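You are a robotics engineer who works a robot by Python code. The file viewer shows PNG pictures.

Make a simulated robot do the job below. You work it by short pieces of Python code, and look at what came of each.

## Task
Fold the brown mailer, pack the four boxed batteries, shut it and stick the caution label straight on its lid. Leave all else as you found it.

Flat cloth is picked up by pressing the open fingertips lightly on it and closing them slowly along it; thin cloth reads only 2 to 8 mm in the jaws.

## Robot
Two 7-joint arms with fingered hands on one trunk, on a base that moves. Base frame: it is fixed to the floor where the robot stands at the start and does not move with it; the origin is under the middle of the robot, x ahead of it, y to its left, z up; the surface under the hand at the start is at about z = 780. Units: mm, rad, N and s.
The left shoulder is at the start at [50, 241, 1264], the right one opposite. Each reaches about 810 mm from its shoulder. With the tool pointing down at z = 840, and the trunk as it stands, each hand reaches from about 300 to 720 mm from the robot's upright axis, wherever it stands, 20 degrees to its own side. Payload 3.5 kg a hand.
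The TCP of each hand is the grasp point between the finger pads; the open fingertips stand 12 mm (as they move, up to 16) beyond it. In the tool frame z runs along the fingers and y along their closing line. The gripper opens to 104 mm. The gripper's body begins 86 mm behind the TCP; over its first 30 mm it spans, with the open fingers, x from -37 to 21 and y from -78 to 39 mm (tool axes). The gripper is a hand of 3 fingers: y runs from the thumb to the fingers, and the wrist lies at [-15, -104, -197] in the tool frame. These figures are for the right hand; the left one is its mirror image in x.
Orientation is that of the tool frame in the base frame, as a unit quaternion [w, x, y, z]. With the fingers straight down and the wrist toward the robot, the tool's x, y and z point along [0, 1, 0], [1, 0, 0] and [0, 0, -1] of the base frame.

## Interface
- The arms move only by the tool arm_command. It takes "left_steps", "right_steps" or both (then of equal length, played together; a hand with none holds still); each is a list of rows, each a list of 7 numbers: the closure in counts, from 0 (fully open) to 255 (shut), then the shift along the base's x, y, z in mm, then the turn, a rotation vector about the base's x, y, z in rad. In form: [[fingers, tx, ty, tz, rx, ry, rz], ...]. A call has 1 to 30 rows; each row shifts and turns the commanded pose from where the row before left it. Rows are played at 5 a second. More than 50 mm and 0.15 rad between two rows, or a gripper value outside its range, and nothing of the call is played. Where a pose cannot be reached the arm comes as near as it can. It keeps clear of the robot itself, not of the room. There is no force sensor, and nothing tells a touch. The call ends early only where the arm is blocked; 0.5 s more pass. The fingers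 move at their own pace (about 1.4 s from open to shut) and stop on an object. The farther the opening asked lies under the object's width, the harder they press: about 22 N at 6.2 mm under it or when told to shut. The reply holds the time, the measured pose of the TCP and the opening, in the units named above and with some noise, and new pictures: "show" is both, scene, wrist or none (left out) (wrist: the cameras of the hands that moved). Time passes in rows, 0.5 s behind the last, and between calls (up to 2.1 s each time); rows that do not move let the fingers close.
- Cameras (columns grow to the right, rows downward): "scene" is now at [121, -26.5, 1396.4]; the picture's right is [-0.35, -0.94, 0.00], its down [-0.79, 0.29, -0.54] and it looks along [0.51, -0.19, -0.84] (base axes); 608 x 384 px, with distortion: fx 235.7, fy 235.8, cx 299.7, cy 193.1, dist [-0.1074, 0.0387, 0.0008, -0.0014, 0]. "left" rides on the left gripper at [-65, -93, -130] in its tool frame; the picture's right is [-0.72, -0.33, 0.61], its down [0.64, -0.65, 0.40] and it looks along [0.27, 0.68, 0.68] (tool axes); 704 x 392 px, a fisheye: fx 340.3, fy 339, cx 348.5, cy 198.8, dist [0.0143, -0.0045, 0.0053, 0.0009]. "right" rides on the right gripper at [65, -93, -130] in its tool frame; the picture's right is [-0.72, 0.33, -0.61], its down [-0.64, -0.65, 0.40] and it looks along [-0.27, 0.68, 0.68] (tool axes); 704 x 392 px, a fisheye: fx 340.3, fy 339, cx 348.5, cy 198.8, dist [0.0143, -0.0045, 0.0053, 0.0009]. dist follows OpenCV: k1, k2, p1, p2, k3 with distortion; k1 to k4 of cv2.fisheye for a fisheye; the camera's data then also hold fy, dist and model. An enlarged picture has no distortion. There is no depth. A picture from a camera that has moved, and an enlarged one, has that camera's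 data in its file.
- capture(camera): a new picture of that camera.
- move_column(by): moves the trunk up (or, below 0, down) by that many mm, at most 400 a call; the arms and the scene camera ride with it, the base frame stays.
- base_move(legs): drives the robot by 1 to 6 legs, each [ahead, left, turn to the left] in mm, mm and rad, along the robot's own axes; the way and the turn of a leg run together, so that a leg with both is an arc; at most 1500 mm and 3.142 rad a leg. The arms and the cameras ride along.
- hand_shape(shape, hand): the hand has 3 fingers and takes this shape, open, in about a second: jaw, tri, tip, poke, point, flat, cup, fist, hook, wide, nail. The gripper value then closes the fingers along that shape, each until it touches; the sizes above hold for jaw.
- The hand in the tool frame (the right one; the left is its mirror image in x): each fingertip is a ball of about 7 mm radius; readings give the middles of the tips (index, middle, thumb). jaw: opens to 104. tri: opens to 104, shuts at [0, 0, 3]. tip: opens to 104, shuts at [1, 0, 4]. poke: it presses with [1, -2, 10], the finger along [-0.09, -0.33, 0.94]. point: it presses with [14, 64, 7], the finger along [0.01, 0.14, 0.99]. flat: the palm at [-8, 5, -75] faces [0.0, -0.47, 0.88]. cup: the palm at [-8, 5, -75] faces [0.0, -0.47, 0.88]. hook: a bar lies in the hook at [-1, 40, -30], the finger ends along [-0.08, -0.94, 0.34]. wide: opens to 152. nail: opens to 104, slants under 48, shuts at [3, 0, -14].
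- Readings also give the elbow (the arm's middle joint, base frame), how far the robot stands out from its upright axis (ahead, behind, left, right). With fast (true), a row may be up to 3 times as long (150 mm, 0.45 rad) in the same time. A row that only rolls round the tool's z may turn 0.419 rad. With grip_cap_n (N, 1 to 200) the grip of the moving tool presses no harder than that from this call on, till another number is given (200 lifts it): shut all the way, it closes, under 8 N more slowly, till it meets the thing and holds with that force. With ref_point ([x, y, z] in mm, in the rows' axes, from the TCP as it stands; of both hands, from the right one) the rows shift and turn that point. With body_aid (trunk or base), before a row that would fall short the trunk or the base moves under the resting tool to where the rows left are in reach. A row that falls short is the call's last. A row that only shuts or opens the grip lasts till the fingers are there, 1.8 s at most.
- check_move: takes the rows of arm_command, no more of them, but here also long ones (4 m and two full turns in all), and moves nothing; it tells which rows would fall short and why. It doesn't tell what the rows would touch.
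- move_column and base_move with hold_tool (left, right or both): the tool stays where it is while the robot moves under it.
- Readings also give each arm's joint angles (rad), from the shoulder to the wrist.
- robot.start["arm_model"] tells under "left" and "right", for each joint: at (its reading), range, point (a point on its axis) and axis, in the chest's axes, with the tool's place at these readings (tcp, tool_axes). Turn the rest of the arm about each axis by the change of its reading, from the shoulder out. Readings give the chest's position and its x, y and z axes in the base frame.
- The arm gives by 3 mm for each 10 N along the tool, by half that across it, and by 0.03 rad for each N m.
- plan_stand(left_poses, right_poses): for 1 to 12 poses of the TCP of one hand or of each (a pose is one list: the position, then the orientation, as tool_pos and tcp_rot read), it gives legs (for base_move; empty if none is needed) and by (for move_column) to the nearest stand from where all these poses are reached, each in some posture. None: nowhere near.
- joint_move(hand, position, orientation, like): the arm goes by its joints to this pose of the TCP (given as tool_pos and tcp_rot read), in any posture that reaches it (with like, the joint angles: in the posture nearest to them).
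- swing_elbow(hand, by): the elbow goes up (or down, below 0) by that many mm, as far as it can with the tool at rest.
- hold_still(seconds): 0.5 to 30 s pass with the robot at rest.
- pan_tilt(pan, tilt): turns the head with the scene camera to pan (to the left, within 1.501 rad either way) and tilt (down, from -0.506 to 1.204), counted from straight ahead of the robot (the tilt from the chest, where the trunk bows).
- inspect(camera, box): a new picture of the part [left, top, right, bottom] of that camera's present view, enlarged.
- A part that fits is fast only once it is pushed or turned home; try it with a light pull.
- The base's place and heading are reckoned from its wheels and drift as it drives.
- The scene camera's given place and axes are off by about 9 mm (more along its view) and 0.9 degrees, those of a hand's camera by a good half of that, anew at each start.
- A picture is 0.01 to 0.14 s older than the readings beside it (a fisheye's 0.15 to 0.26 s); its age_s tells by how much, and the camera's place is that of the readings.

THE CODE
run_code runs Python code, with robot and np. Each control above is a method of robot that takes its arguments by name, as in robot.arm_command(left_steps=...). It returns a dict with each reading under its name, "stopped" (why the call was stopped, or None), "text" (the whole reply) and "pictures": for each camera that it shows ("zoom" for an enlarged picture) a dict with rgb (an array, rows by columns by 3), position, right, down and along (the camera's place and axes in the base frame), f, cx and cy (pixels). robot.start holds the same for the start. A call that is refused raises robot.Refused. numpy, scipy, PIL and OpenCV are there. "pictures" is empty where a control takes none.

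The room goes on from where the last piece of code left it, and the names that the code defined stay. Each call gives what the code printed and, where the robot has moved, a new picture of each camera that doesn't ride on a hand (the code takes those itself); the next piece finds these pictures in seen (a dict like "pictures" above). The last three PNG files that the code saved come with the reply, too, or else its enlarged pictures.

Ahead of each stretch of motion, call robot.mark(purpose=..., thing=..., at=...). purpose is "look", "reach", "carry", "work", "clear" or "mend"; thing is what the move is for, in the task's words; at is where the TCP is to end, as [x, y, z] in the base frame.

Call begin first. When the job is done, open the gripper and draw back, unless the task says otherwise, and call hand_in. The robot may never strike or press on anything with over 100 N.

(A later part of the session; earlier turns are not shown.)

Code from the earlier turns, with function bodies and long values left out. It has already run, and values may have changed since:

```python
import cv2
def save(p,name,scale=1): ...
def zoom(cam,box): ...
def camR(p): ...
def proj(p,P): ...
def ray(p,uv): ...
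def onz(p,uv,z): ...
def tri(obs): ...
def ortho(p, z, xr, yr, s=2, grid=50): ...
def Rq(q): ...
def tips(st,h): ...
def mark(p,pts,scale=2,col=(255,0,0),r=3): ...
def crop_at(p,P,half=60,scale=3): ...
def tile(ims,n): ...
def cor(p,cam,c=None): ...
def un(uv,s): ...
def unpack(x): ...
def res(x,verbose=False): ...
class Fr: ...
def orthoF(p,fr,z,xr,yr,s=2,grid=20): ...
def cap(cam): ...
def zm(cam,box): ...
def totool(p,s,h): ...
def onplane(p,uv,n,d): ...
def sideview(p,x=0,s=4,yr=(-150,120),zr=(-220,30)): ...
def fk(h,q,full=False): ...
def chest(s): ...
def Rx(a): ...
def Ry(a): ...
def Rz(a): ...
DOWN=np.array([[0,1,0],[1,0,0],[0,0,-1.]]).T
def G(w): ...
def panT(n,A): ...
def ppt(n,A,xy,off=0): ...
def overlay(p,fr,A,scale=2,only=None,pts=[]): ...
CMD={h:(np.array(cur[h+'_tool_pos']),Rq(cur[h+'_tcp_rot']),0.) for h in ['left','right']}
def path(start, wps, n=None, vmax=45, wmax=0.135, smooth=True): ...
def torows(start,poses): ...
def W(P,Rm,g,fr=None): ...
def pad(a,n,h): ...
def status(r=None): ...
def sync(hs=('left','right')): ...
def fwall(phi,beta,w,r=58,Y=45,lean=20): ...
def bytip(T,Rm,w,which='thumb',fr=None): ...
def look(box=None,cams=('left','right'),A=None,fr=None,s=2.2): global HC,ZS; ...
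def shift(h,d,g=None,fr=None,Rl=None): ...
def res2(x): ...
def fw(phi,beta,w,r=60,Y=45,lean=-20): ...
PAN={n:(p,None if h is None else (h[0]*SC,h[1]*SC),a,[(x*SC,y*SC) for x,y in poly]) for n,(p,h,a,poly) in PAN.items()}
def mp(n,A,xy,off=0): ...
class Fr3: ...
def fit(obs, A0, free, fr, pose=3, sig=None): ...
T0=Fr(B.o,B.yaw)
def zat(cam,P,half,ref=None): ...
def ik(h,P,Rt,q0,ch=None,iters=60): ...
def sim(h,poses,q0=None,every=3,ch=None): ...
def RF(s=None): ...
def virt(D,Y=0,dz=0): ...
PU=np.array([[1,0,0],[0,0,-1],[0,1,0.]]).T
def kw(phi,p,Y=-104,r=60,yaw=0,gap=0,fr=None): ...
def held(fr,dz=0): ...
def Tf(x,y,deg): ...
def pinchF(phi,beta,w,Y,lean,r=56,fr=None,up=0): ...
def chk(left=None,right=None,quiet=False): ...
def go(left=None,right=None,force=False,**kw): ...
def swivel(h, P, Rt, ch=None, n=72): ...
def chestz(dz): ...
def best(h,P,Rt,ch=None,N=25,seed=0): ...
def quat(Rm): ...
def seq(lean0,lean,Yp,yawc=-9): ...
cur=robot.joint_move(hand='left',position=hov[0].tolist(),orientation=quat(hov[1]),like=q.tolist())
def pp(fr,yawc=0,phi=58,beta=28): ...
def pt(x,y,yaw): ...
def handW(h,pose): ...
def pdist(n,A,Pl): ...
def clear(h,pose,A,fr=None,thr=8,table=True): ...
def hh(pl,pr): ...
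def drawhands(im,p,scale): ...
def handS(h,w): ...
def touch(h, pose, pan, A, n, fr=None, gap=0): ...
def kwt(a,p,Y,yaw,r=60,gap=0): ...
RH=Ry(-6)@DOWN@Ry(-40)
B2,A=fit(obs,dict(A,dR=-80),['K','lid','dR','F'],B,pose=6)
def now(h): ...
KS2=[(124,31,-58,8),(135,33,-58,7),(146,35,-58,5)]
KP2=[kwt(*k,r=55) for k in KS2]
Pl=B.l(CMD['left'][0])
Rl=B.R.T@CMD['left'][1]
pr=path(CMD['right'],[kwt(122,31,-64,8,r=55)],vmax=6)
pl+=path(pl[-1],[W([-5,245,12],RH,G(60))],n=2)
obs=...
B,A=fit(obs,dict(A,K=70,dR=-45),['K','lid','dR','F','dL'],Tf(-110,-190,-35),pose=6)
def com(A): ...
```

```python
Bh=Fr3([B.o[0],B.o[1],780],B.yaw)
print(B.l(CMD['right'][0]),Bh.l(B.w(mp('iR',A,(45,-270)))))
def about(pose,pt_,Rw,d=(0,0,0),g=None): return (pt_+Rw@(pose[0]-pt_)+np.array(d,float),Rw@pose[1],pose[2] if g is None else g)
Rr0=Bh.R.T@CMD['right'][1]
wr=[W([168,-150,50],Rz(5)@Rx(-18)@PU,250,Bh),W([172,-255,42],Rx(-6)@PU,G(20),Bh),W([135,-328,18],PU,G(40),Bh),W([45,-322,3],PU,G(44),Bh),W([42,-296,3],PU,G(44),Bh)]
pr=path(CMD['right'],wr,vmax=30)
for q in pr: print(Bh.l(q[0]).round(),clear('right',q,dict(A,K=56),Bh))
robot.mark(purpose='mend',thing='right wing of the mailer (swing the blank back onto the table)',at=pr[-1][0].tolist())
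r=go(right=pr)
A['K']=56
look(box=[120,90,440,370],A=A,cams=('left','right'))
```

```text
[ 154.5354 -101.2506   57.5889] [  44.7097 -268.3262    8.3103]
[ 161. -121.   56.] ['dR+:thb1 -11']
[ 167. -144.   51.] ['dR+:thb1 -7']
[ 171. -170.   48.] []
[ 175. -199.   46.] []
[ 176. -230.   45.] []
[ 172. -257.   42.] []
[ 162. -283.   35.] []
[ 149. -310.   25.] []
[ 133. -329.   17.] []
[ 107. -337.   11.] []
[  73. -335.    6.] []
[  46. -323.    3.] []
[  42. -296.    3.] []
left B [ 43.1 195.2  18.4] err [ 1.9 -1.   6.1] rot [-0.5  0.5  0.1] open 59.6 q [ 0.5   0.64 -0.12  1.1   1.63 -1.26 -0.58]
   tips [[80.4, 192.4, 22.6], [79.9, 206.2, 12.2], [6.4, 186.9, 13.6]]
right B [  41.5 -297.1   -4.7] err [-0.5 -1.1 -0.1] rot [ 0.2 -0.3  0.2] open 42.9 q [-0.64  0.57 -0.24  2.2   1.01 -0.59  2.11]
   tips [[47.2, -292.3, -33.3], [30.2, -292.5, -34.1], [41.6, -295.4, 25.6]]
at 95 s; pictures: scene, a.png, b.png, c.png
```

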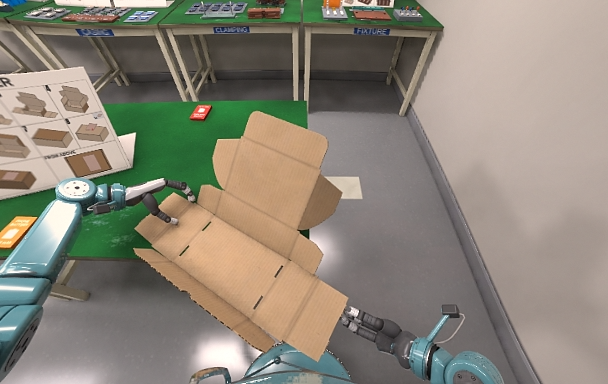

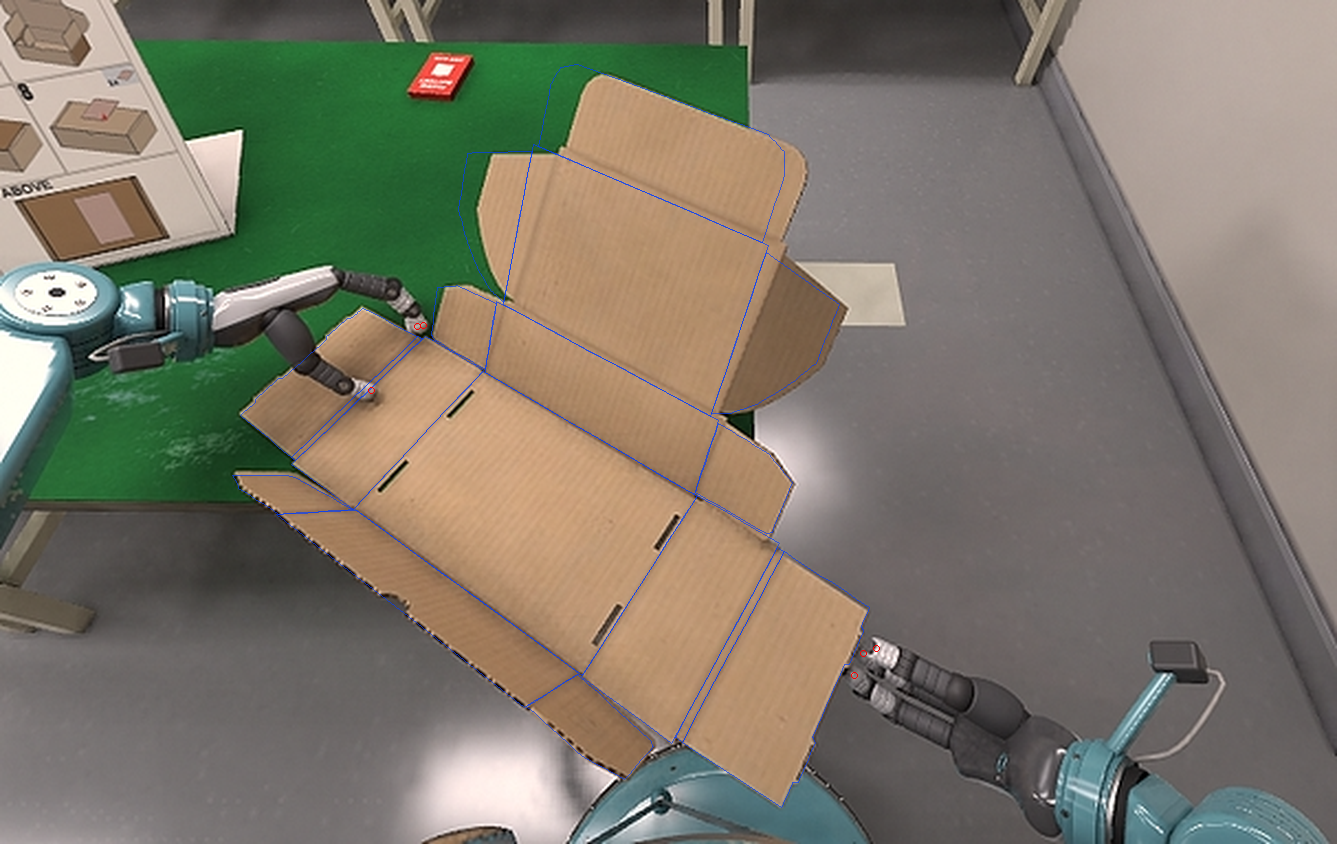

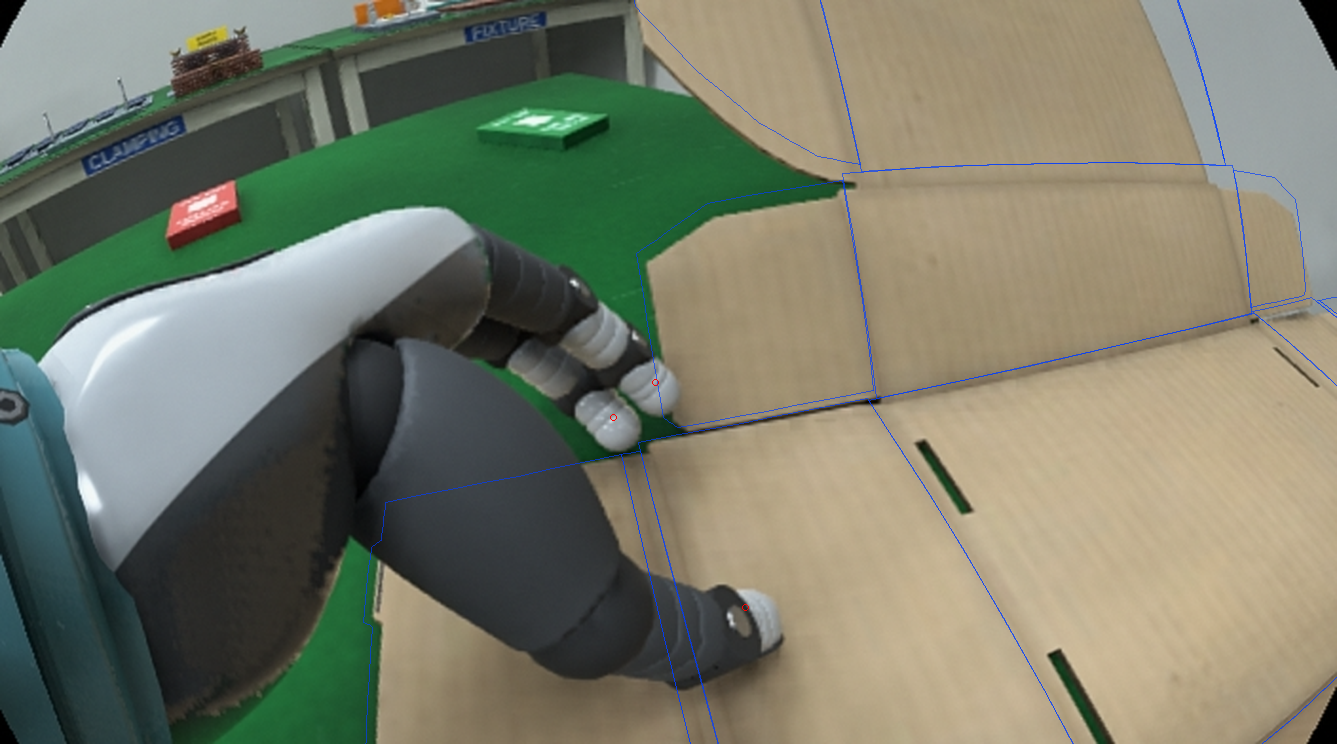

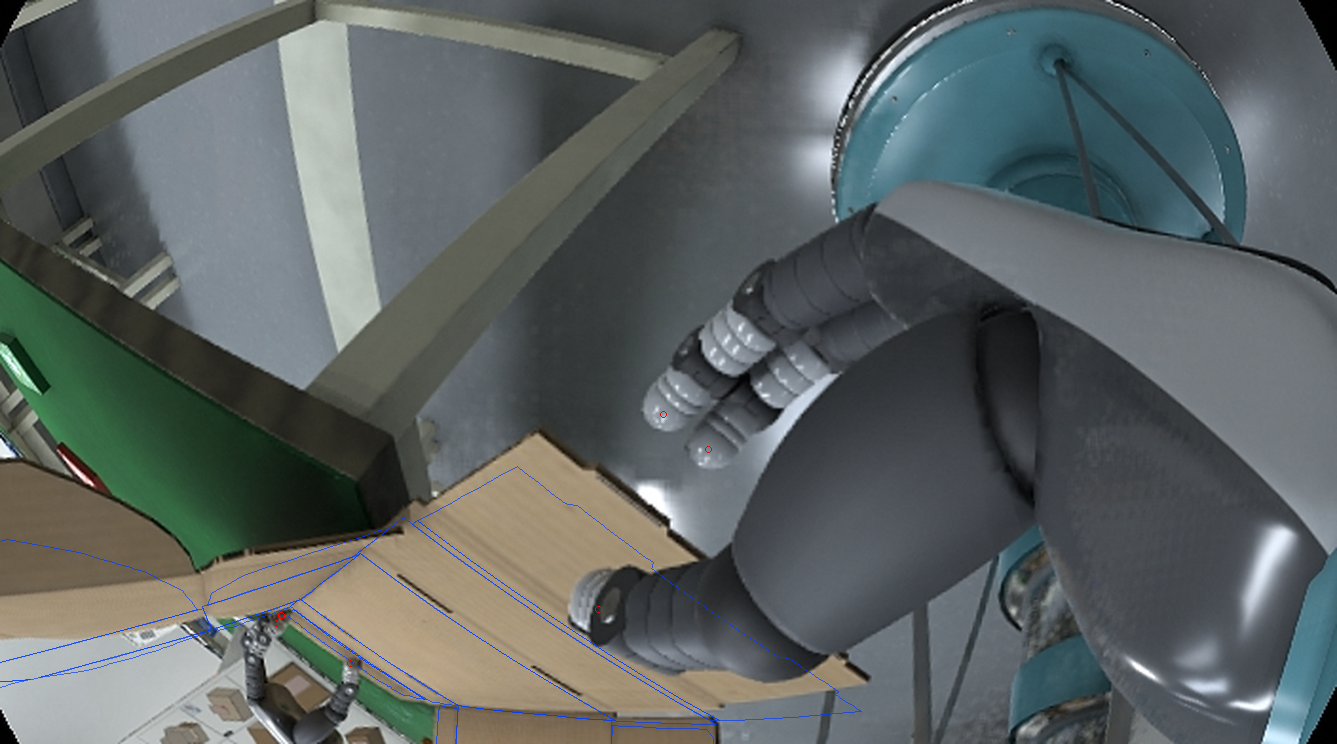

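```python
obs=[(ZS,2.2,'iR',(71.5,-283),(868,611)),(ZS,2.2,'iR',(-71.5,-283),(781,807)),(ZS,2.2,'iL',(71.5,283),(362,307)),(ZS,2.2,'iL',(-71.5,283),(239,413)),(ZS,2.2,'base',(41,-115.5),(667,532)),(ZS,2.2,'base',(-41,115.5),(393,476)),
(HC['right'],1.9,'iR',(71.5,-283),(539,432)),(HC['right'],1.9,'iR',(-71.5,-283),(870,679)),(HC['left'],1.9,'K',(155.5,119),(840,187)),(HC['left'],1.9,'K',(155.5,-119),(1220,186)),(ZS,2.2,'lid',(305,-111.5),(787,246)),(ZS,2.2,'dL',(274.5,179),(492,154)),(ZS,2.2,'dR',(274.5,-179),(848,309)),(ZS,2.2,'eFL',(-137,192),(235,478))]
B,A=fit(obs,A,['K','lid','dR','F','oR'],Bh)
zt=mp('iR',A,(45,-265))[2];print(zt)
pr=path(CMD['right'],[W([42,-266,zt],PU,G(30))],vmax=12)
pr+=path(pr[-1],[W([42,-266,zt],PU,255)],n=4)
th=tips(cur,'left')[2]
l0=about(CMD['left'],th,B.R@Ry(-4)@B.R.T,d=[0,0,2.5])
ang=np.degrees(T0.yaw-0.007-B.yaw);print(ang,T0.l(th))
N=14; ss=[(1-np.cos(np.pi*i/N))/2 for i in range(1,N+1)]
pl2=[about(l0,th,Rz(ang*s)) for s in ss]; pr2=[about(pr[-1],th,Rz(ang*s),d=[0,0,(1.2-zt)*min(1,3*s)]) for s in ss]
pl=[CMD['left']]*(len(pr)-1)+[l0]
robot.mark(purpose='mend',thing='brown mailer (swing it square onto the table)',at=pr2[-1][0].tolist())
r=go(pl+[l0]+pl2,pr+[pr[-1]]+pr2)
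B=Fr3(th*[1,1,0]+Rz(ang)@(B.o-th*[1,1,0]),B.yaw+np.radians(ang))
look(box=[100,80,400,300],A=A,cams=('left','right'))
```

```text
res [0.4 0.2 0.8 1.8 0.3 0.9 0.6 0.8 2.4 5.4 1.4 1.3 1.2 2.6]
pose in T [-100.  -184.6    0. ] yaw -30.8 pitch,roll [0. 0.] {'F': 63.0, 'eFR': -5.6, 'eFL': -5.5, 'K': 49.6, 'dR': -32.2, 'lid': -3.9, 'dL': 1.1, 'oR': -1.8}
-3.202554195449359
30.41594498030405 [  1.3058 -26.7199  13.2462]
left B [ 31.7 215.3  21. ] err [0.4 2.2 4.1] rot [-0.2  0.1  0. ] open 60.1 q [ 0.09  0.62  0.08  1.56  1.4  -0.76 -0.11]
   tips [[65.0, 231.6, 28.1], [58.3, 243.6, 17.6], [4.0, 189.9, 11.7]]
right B [ 266.3 -187.1    1.1] err [-0.3 -1.7 -0.1] rot [ 0.1 -0.2  0. ] open 6.5 q [ 0.6   0.45 -0.47  1.1   1.53 -1.33  1.53]
   tips [[270.1, -181.1, -5.6], [255.9, -190.7, -6.2], [267.2, -186.2, 5.8]]
at 101 s; pictures: scene, a.png, b.png, c.png
```

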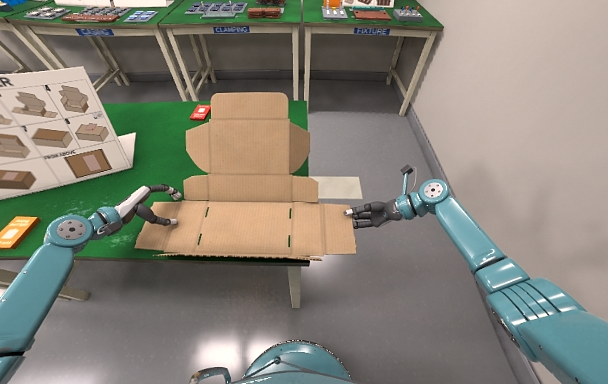

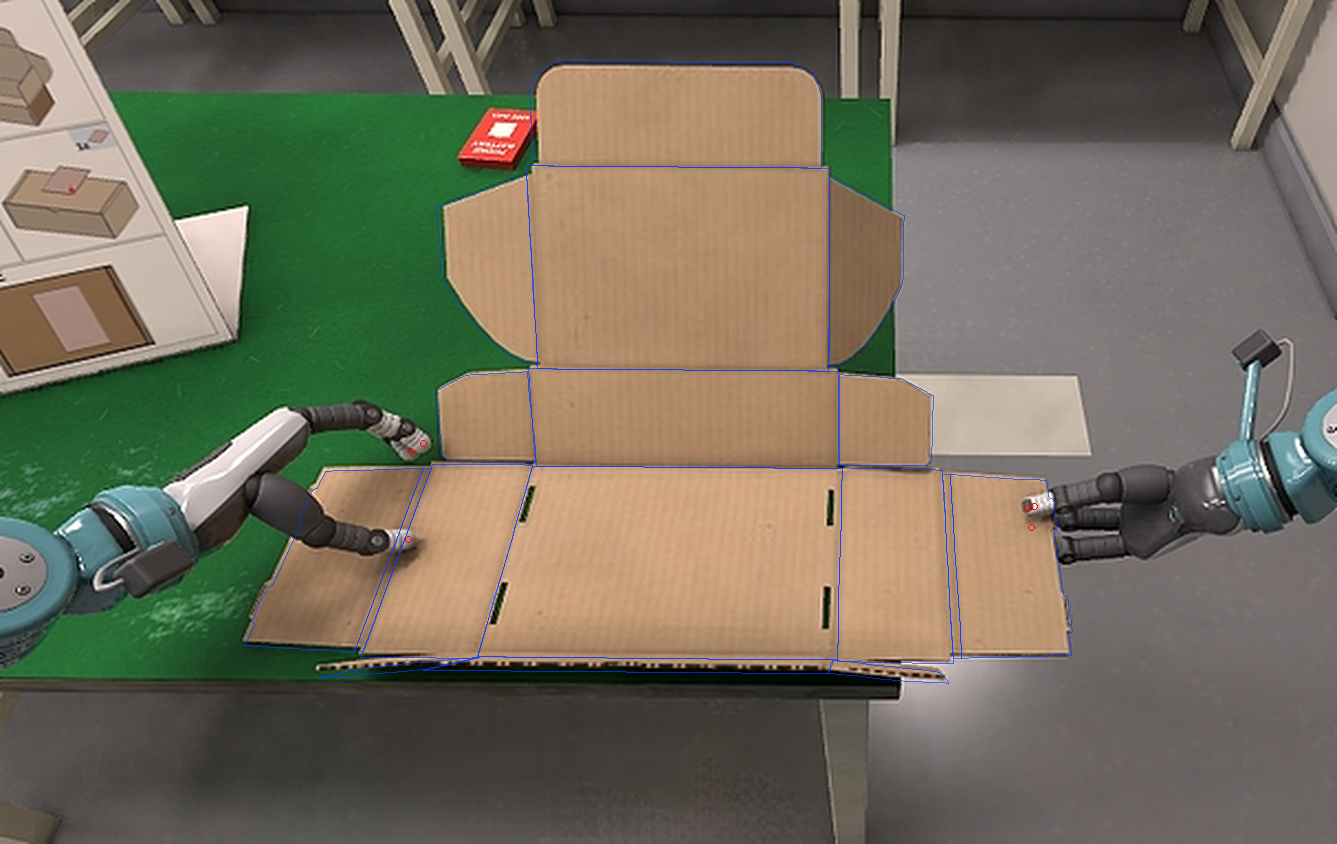

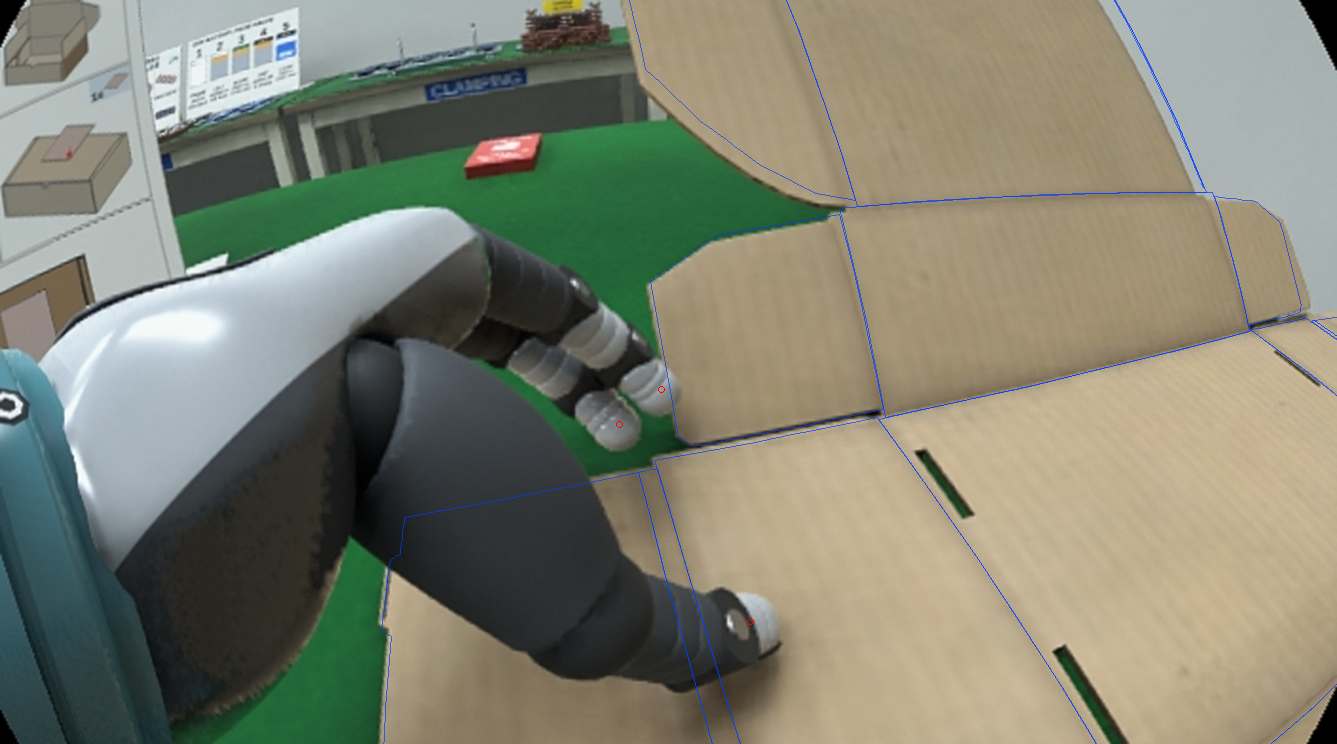

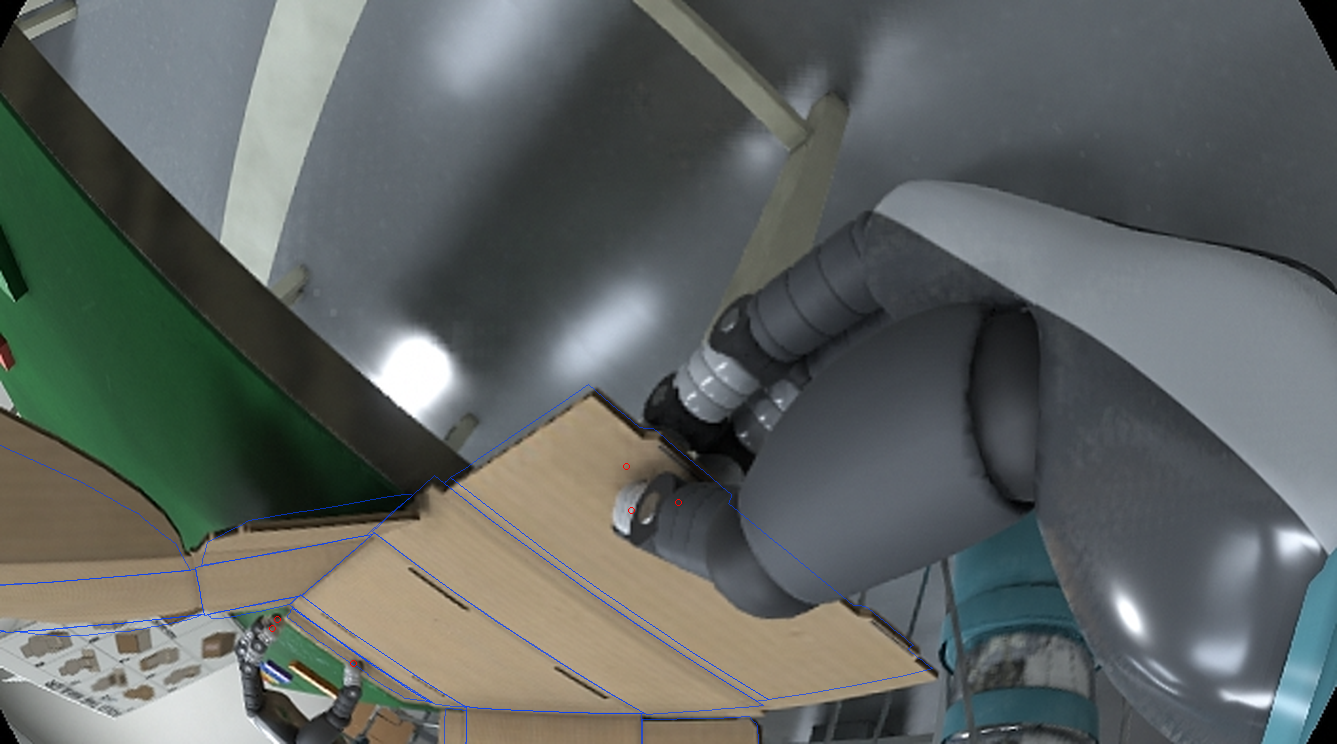

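```python
obs=[(ZS,2.2,'iR',(71.5,-283),(1046,479)),(ZS,2.2,'iR',(-71.5,-283),(1069,654)),(ZS,2.2,'iL',(71.5,283),(325,467)),(ZS,2.2,'iL',(-71.5,283),(244,641)),(ZS,2.2,'base',(41,-115.5),(830,508)),(ZS,2.2,'base',(-41,115.5),(498,603)),
(ZS,2.2,'lid',(305,-111.5),(828,167)),(ZS,2.2,'dL',(274.5,179),(444,207)),(ZS,2.2,'dR',(274.5,-179),(903,215)),(ZS,2.2,'eFL',(-137,192),(316,668)),(ZS,2.2,'eKR',(137,-192),(933,395))]
A['oR']=0
B,A=fit(obs,A,['K','lid','dR','F'],B); print(RF().l(B.o))
V=Tf(-15,-240,-10)
def mind(h,pose,A,pan,fr):
    C,Rr,N=handW(h,pose); return (pdist(pan,A,fr.l(C))[0]-Rr).min()
def tabd(h,pose):
    C,Rr,N=handW(h,pose);Pt=T0.l(C); return (np.linalg.norm(np.stack([np.maximum(-102-Pt[:,0],0),np.maximum(-375-Pt[:,1],0),np.maximum(Pt[:,2],0)],1),axis=1)-Rr).min()
def kwt(a,p,Y,yaw,r=60,gap=0,fr=None,AA=None):
    n=np.array([np.sin(np.radians(a)),0,-np.cos(np.radians(a))])
    return touch('right',kw(a,p,Y=Y,r=r,yaw=yaw,fr=fr),'K',dict(AA or A,K=a),n,fr=fr,gap=gap)
import itertools
for a in [50,70,90,105,120,135,146]:
    AA=dict(A,K=a,lid=min(-2,126-a)); out=[]
    for p,Y,yaw,r_ in itertools.product([-15,-5,5,15,25,35],[-104,-90,-75],[0,10,20],[42,54]):
        q=kwt(a,p,Y,yaw,r_,fr=V); d=[mind('right',q,AA,n,V) for n in ['dR','eKR','lid','oR']]+[tabd('right',q)]; rc=swivel('right',q[0],q[1])
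        out.append((min(d[0]-2,d[1]+3,d[2]+2,d[3],d[4]-3,(570-rc)/3,4)+r_/20-yaw/30,p,Y,yaw,r_,np.round(d).tolist(),round(rc)))
    out.sort(reverse=True); print(a); [print('  ',o) for o in out[:4]]
```

```text
res [0.7 0.3 0.2 0.8 0.5 0.7 2.2 0.7 0.4 0.3 1.6]
pose in T [  -4.6 -212.     0. ] yaw -0.9 pitch,roll [0. 0.] {'F': 65.7, 'eFR': -5.6, 'eFL': -5.5, 'K': 40.6, 'dR': -32.6, 'lid': 6.9, 'dL': 1.1, 'oR': 0.0}
[462.78  133.858 780.   ]
50
   (np.float64(-2.226059937266833), 15, -104, 10, 54, [-3.0, -3.0, 5.0, 32.0, -1.0], 538)
   (np.float64(-2.927684548037624), 5, -104, 20, 54, [-0.0, -0.0, 5.0, 30.0, -2.0], 574)
   (np.float64(-4.596961795606114), 15, -104, 0, 54, [1.0, -8.0, 6.0, 25.0, -4.0], 516)
   (np.float64(-4.61722705886908), 5, -104, 10, 54, [3.0, -4.0, 6.0, 28.0, -4.0], 547)
70
   (np.float64(0.9994865262296811), -5, -104, 20, 42, [2.0, 4.0, 7.0, 19.0, 8.0], 571)
   (np.float64(0.8546921559269933), -5, -104, 10, 42, [1.0, 2.0, 5.0, 14.0, 7.0], 540)
   (np.float64(-1.125145463240959), -15, -104, 10, 42, [5.0, 4.0, 9.0, 12.0, 0.0], 560)
   (np.float64(-2.166944864249198), -15, -75, 10, 54, [-3.0, 0.0, 4.0, 20.0, 1.0], 562)
90
   (np.float64(6.241288968243321), -15, -75, 10, 54, [9.0, 1.0, 13.0, 8.0, 7.0], 545)
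   (np.float64(6.125252150800899), -15, -90, 10, 54, [8.0, 1.0, 13.0, 8.0, 9.0], 542)
   (6.033333333333333, -5, -75, 20, 54, [11.0, 9.0, 11.0, 20.0, 15.0], 557)
   (6.033333333333333, -5, -90, 20, 54, [8.0, 5.0, 11.0, 17.0, 15.0], 553)
105
   (6.366666666666667, 5, -75, 10, 54, [11.0, 1.0, 19.0, 22.0, 23.0], 503)
   (6.366666666666667, -5, -75, 10, 54, [17.0, 2.0, 20.0, 16.0, 17.0], 519)
   (6.366666666666667, -15, -75, 10, 54, [24.0, 2.0, 22.0, 7.0, 10.0], 540)
   (np.float64(6.12525215080089), -15, -90, 10, 54, [23.0, 1.0, 22.0, 7.0, 12.0], 537)
120
   (np.float64(6.685212851017426), 5, -75, 0, 54, [18.0, 1.0, 27.0, 26.0, 27.0], 470)
   (6.366666666666667, 5, -75, 10, 54, [28.0, 1.0, 22.0, 23.0, 24.0], 495)
   (6.366666666666667, -5, -75, 10, 54, [33.0, 2.0, 25.0, 18.0, 20.0], 511)
   (6.366666666666667, -15, -75, 10, 54, [38.0, 1.0, 28.0, 8.0, 13.0], 532)
135
   (6.7, 5, -75, 0, 54, [24.0, 2.0, 28.0, 26.0, 27.0], 460)
   (6.366666666666667, 5, -75, 10, 54, [34.0, 1.0, 26.0, 22.0, 24.0], 486)
   (6.366666666666667, -5, -75, 10, 54, [38.0, 2.0, 30.0, 19.0, 21.0], 502)
   (np.float64(6.214140173319432), 35, -75, 10, 54, [15.0, 1.0, 17.0, 33.0, 35.0], 470)
146
   (6.7, 5, -75, 0, 54, [22.0, 2.0, 25.0, 24.0, 25.0], 453)
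   (6.366666666666667, 5, -75, 10, 54, [31.0, 1.0, 27.0, 20.0, 22.0], 480)
   (6.366666666666667, -5, -75, 10, 54, [35.0, 2.0, 30.0, 18.0, 20.0], 495)
   (6.1, 5, -75, 0, 42, [31.0, 2.0, 36.0, 18.0, 18.0], 464)
at 101 s; pictures: none, as the robot has not moved
```

```python
A.update(K=48,lid=-3)
V=Tf(-14,-255,-10)
pp_=B.l(CMD['right'][0]);Rp=B.R.T@CMD['right'][1];print(pp_)
RHL2=Rz(-75)@DOWN@Ry(30)@Rx(-1.5)
print((np.array([[-6,54,3.3],[11,55,4],[0,-55,2.5]])@RHL2.T).round(1))
pl=path(CMD['left'],[shift('left',[-10,0,35],G(70)),W([-15,130,105],Rz(-40)@DOWN@Ry(-5),G(85),V),W([-32,35,85],RHL2,G(95),V),W([-38,10,45],RHL2,G(95),V)],vmax=35)
pr=[CMD['right']]*3+path(CMD['right'],[W(pp_,Rz(-4)@Rp,255,V)],vmax=9,wmax=0.04)
for i,q in enumerate(pl): print(B.l(q[0]).round(),clear('left',q,A,B if i<4 else V,thr=15))
robot.mark(purpose='carry',thing='brown mailer (shift it to free the back wall)',at=pr[-1][0].tolist())
r=go(pl,pr)
look(box=[130,80,430,300],A=A,fr=V,cams=('left','right'))
```

```text
[  42.6886 -267.814     1.2   ]
[[  9.9 -53.3  -4.6]
 [ 24.7 -50.4   3.3]
 [-12.3  53.6  -3.4]]
[ 28. 195.  50.] []
[ 22. 192.  63.] []
[ 17. 184.  73.] []
[ 13. 173.  82.] []
[ 10. 160.  89.] []
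[  8. 146.  95.] []
[  5. 130. 100.] []
[  3. 114. 103.] []
[  0.  99. 105.] []
[ -3.  86. 105.] []
[ -8.  73. 105.] []
[-12.  60. 103.] []
[-16.  47. 101.] []
[-21.  33.  98.] []
[-26.  20.  94.] []
[-31.   5.  89.] []
[-37. -10.  78.] []
[-45. -27.  45.] []
left B [-44.6 -26.6  44.2] err [ 0.1  0.7 -0.8] rot [-0.1  0.2  0.2] open 96.5 q [ 0.35  0.7  -0.71  2.18  0.68 -0.97 -0.74]
   tips [[-42.8, -81.8, 38.6], [-28.1, -79.3, 46.3], [-48.4, 28.1, 40.0]]
right B [ -10.2 -314.     1.1] err [-1.2  0.3 -0.1] rot [ 0.  -0.1  0.2] open 6.5 q [ 0.23  0.63 -0.31  1.51  1.55 -1.13  1.74]
   tips [[-6.0, -312.8, -6.3], [-20.8, -309.3, -6.3], [-9.0, -313.9, 5.8]]
at 105 s; pictures: scene, a.png, b.png, c.png
```

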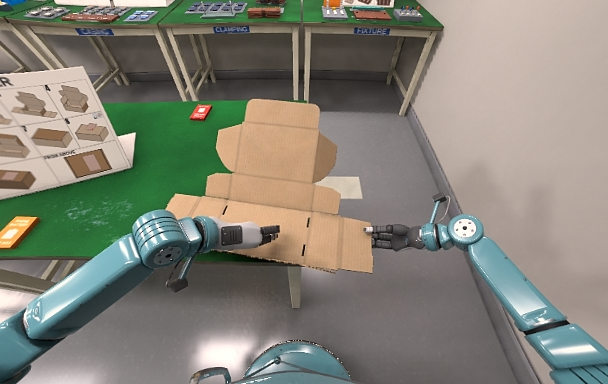

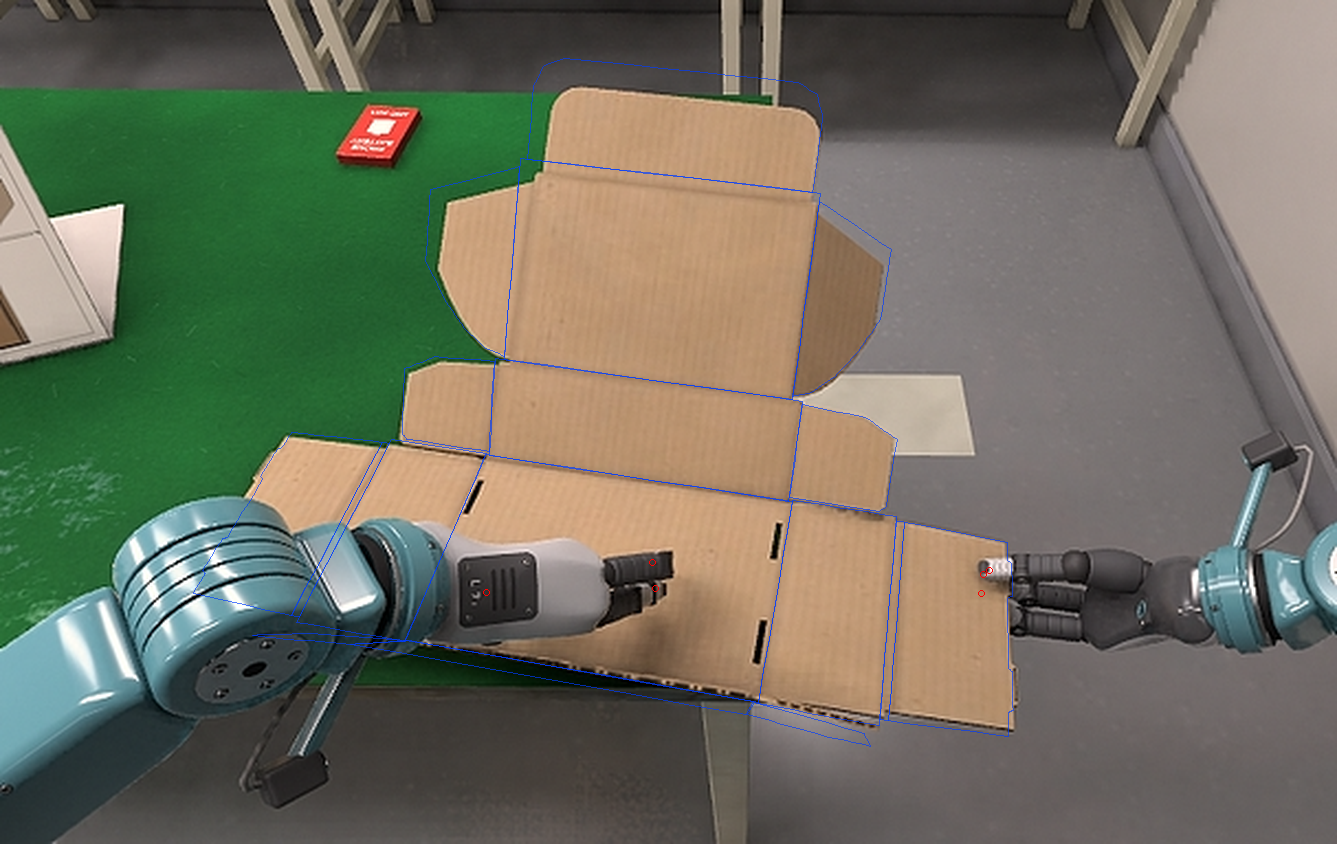

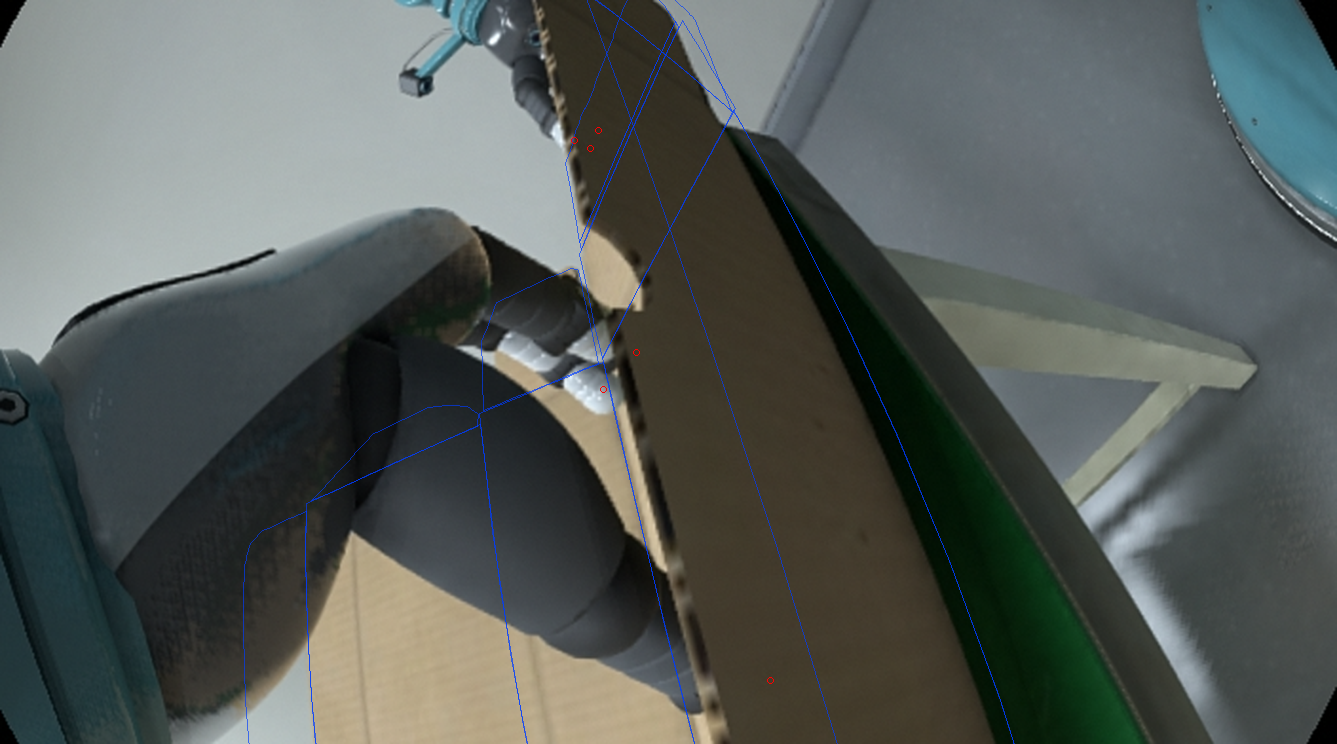

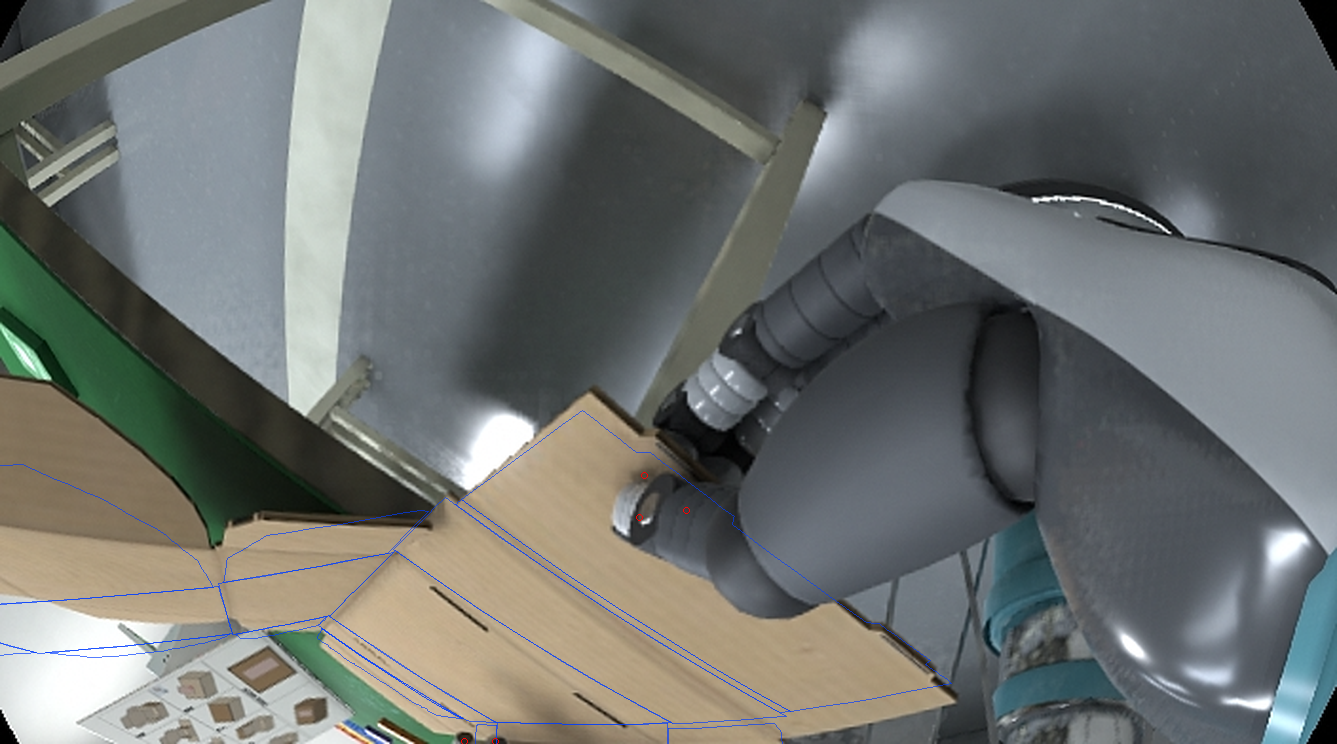

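```python
obs=[(ZS,2.2,'iR',(71.5,-283),(1006,541)),(ZS,2.2,'iR',(-71.5,-283),(1013,729)),(ZS,2.2,'iL',(71.5,283),(287,434)),(ZS,2.2,'base',(41,-115.5),(776,541)),(ZS,2.2,'base',(-41,-115.5),(760,641)),(ZS,2.2,'base',(41,115.5),(473,497)),
(ZS,2.2,'lid',(305,-111.5),(818,202)),(ZS,2.2,'lid',(305,111.5),(537,173)),(ZS,2.2,'dL',(274.5,179),(447,202)),(ZS,2.2,'dR',(274.5,-179),(883,262)),(ZS,2.2,'eKR',(137,-192),(895,442)),
(HC['right'],1.9,'base',(41,-115.5),(459,608)),(HC['right'],1.9,'iR',(71.5,-283),(590,392)),(HC['right'],1.9,'iR',(-71.5,-283),(955,702)),(HC['right'],1.9,'K',(155.5,-119),(224,545)),(HC['left'],1.9,'F',(-155,12),(610,313)),(HC['left'],1.9,'F',(-155,-12),(588,228))]
B2,A2=fit(obs,A,['K','lid','dR','F','oR'],V,pose=6)
save(overlay(ZS,B2,A2,2.2),'a.png');save(overlay(HC['right'],B2,A2,1.9),'b.png');print(com(A2),cur['time_s'])
```

```text
res [1.2 0.8 2.1 0.3 1.2 1.3 1.7 1.4 0.8 0.9 3.3 1.  1.9 2.  3.6 0.4 2.4]
pose in T [ -15.4 -255.1    5.6] yaw -9.3 pitch,roll [4.3 0.1] {'F': 65.7, 'eFR': -5.6, 'eFL': -5.5, 'K': 40.6, 'dR': -34.2, 'lid': -0.4, 'dL': 1.1, 'oR': -1.1}
(array([66.984 ,  0.1745, 43.7407]), 204198.1454281651) 105.0
at 105 s; pictures: a.png, b.png
```

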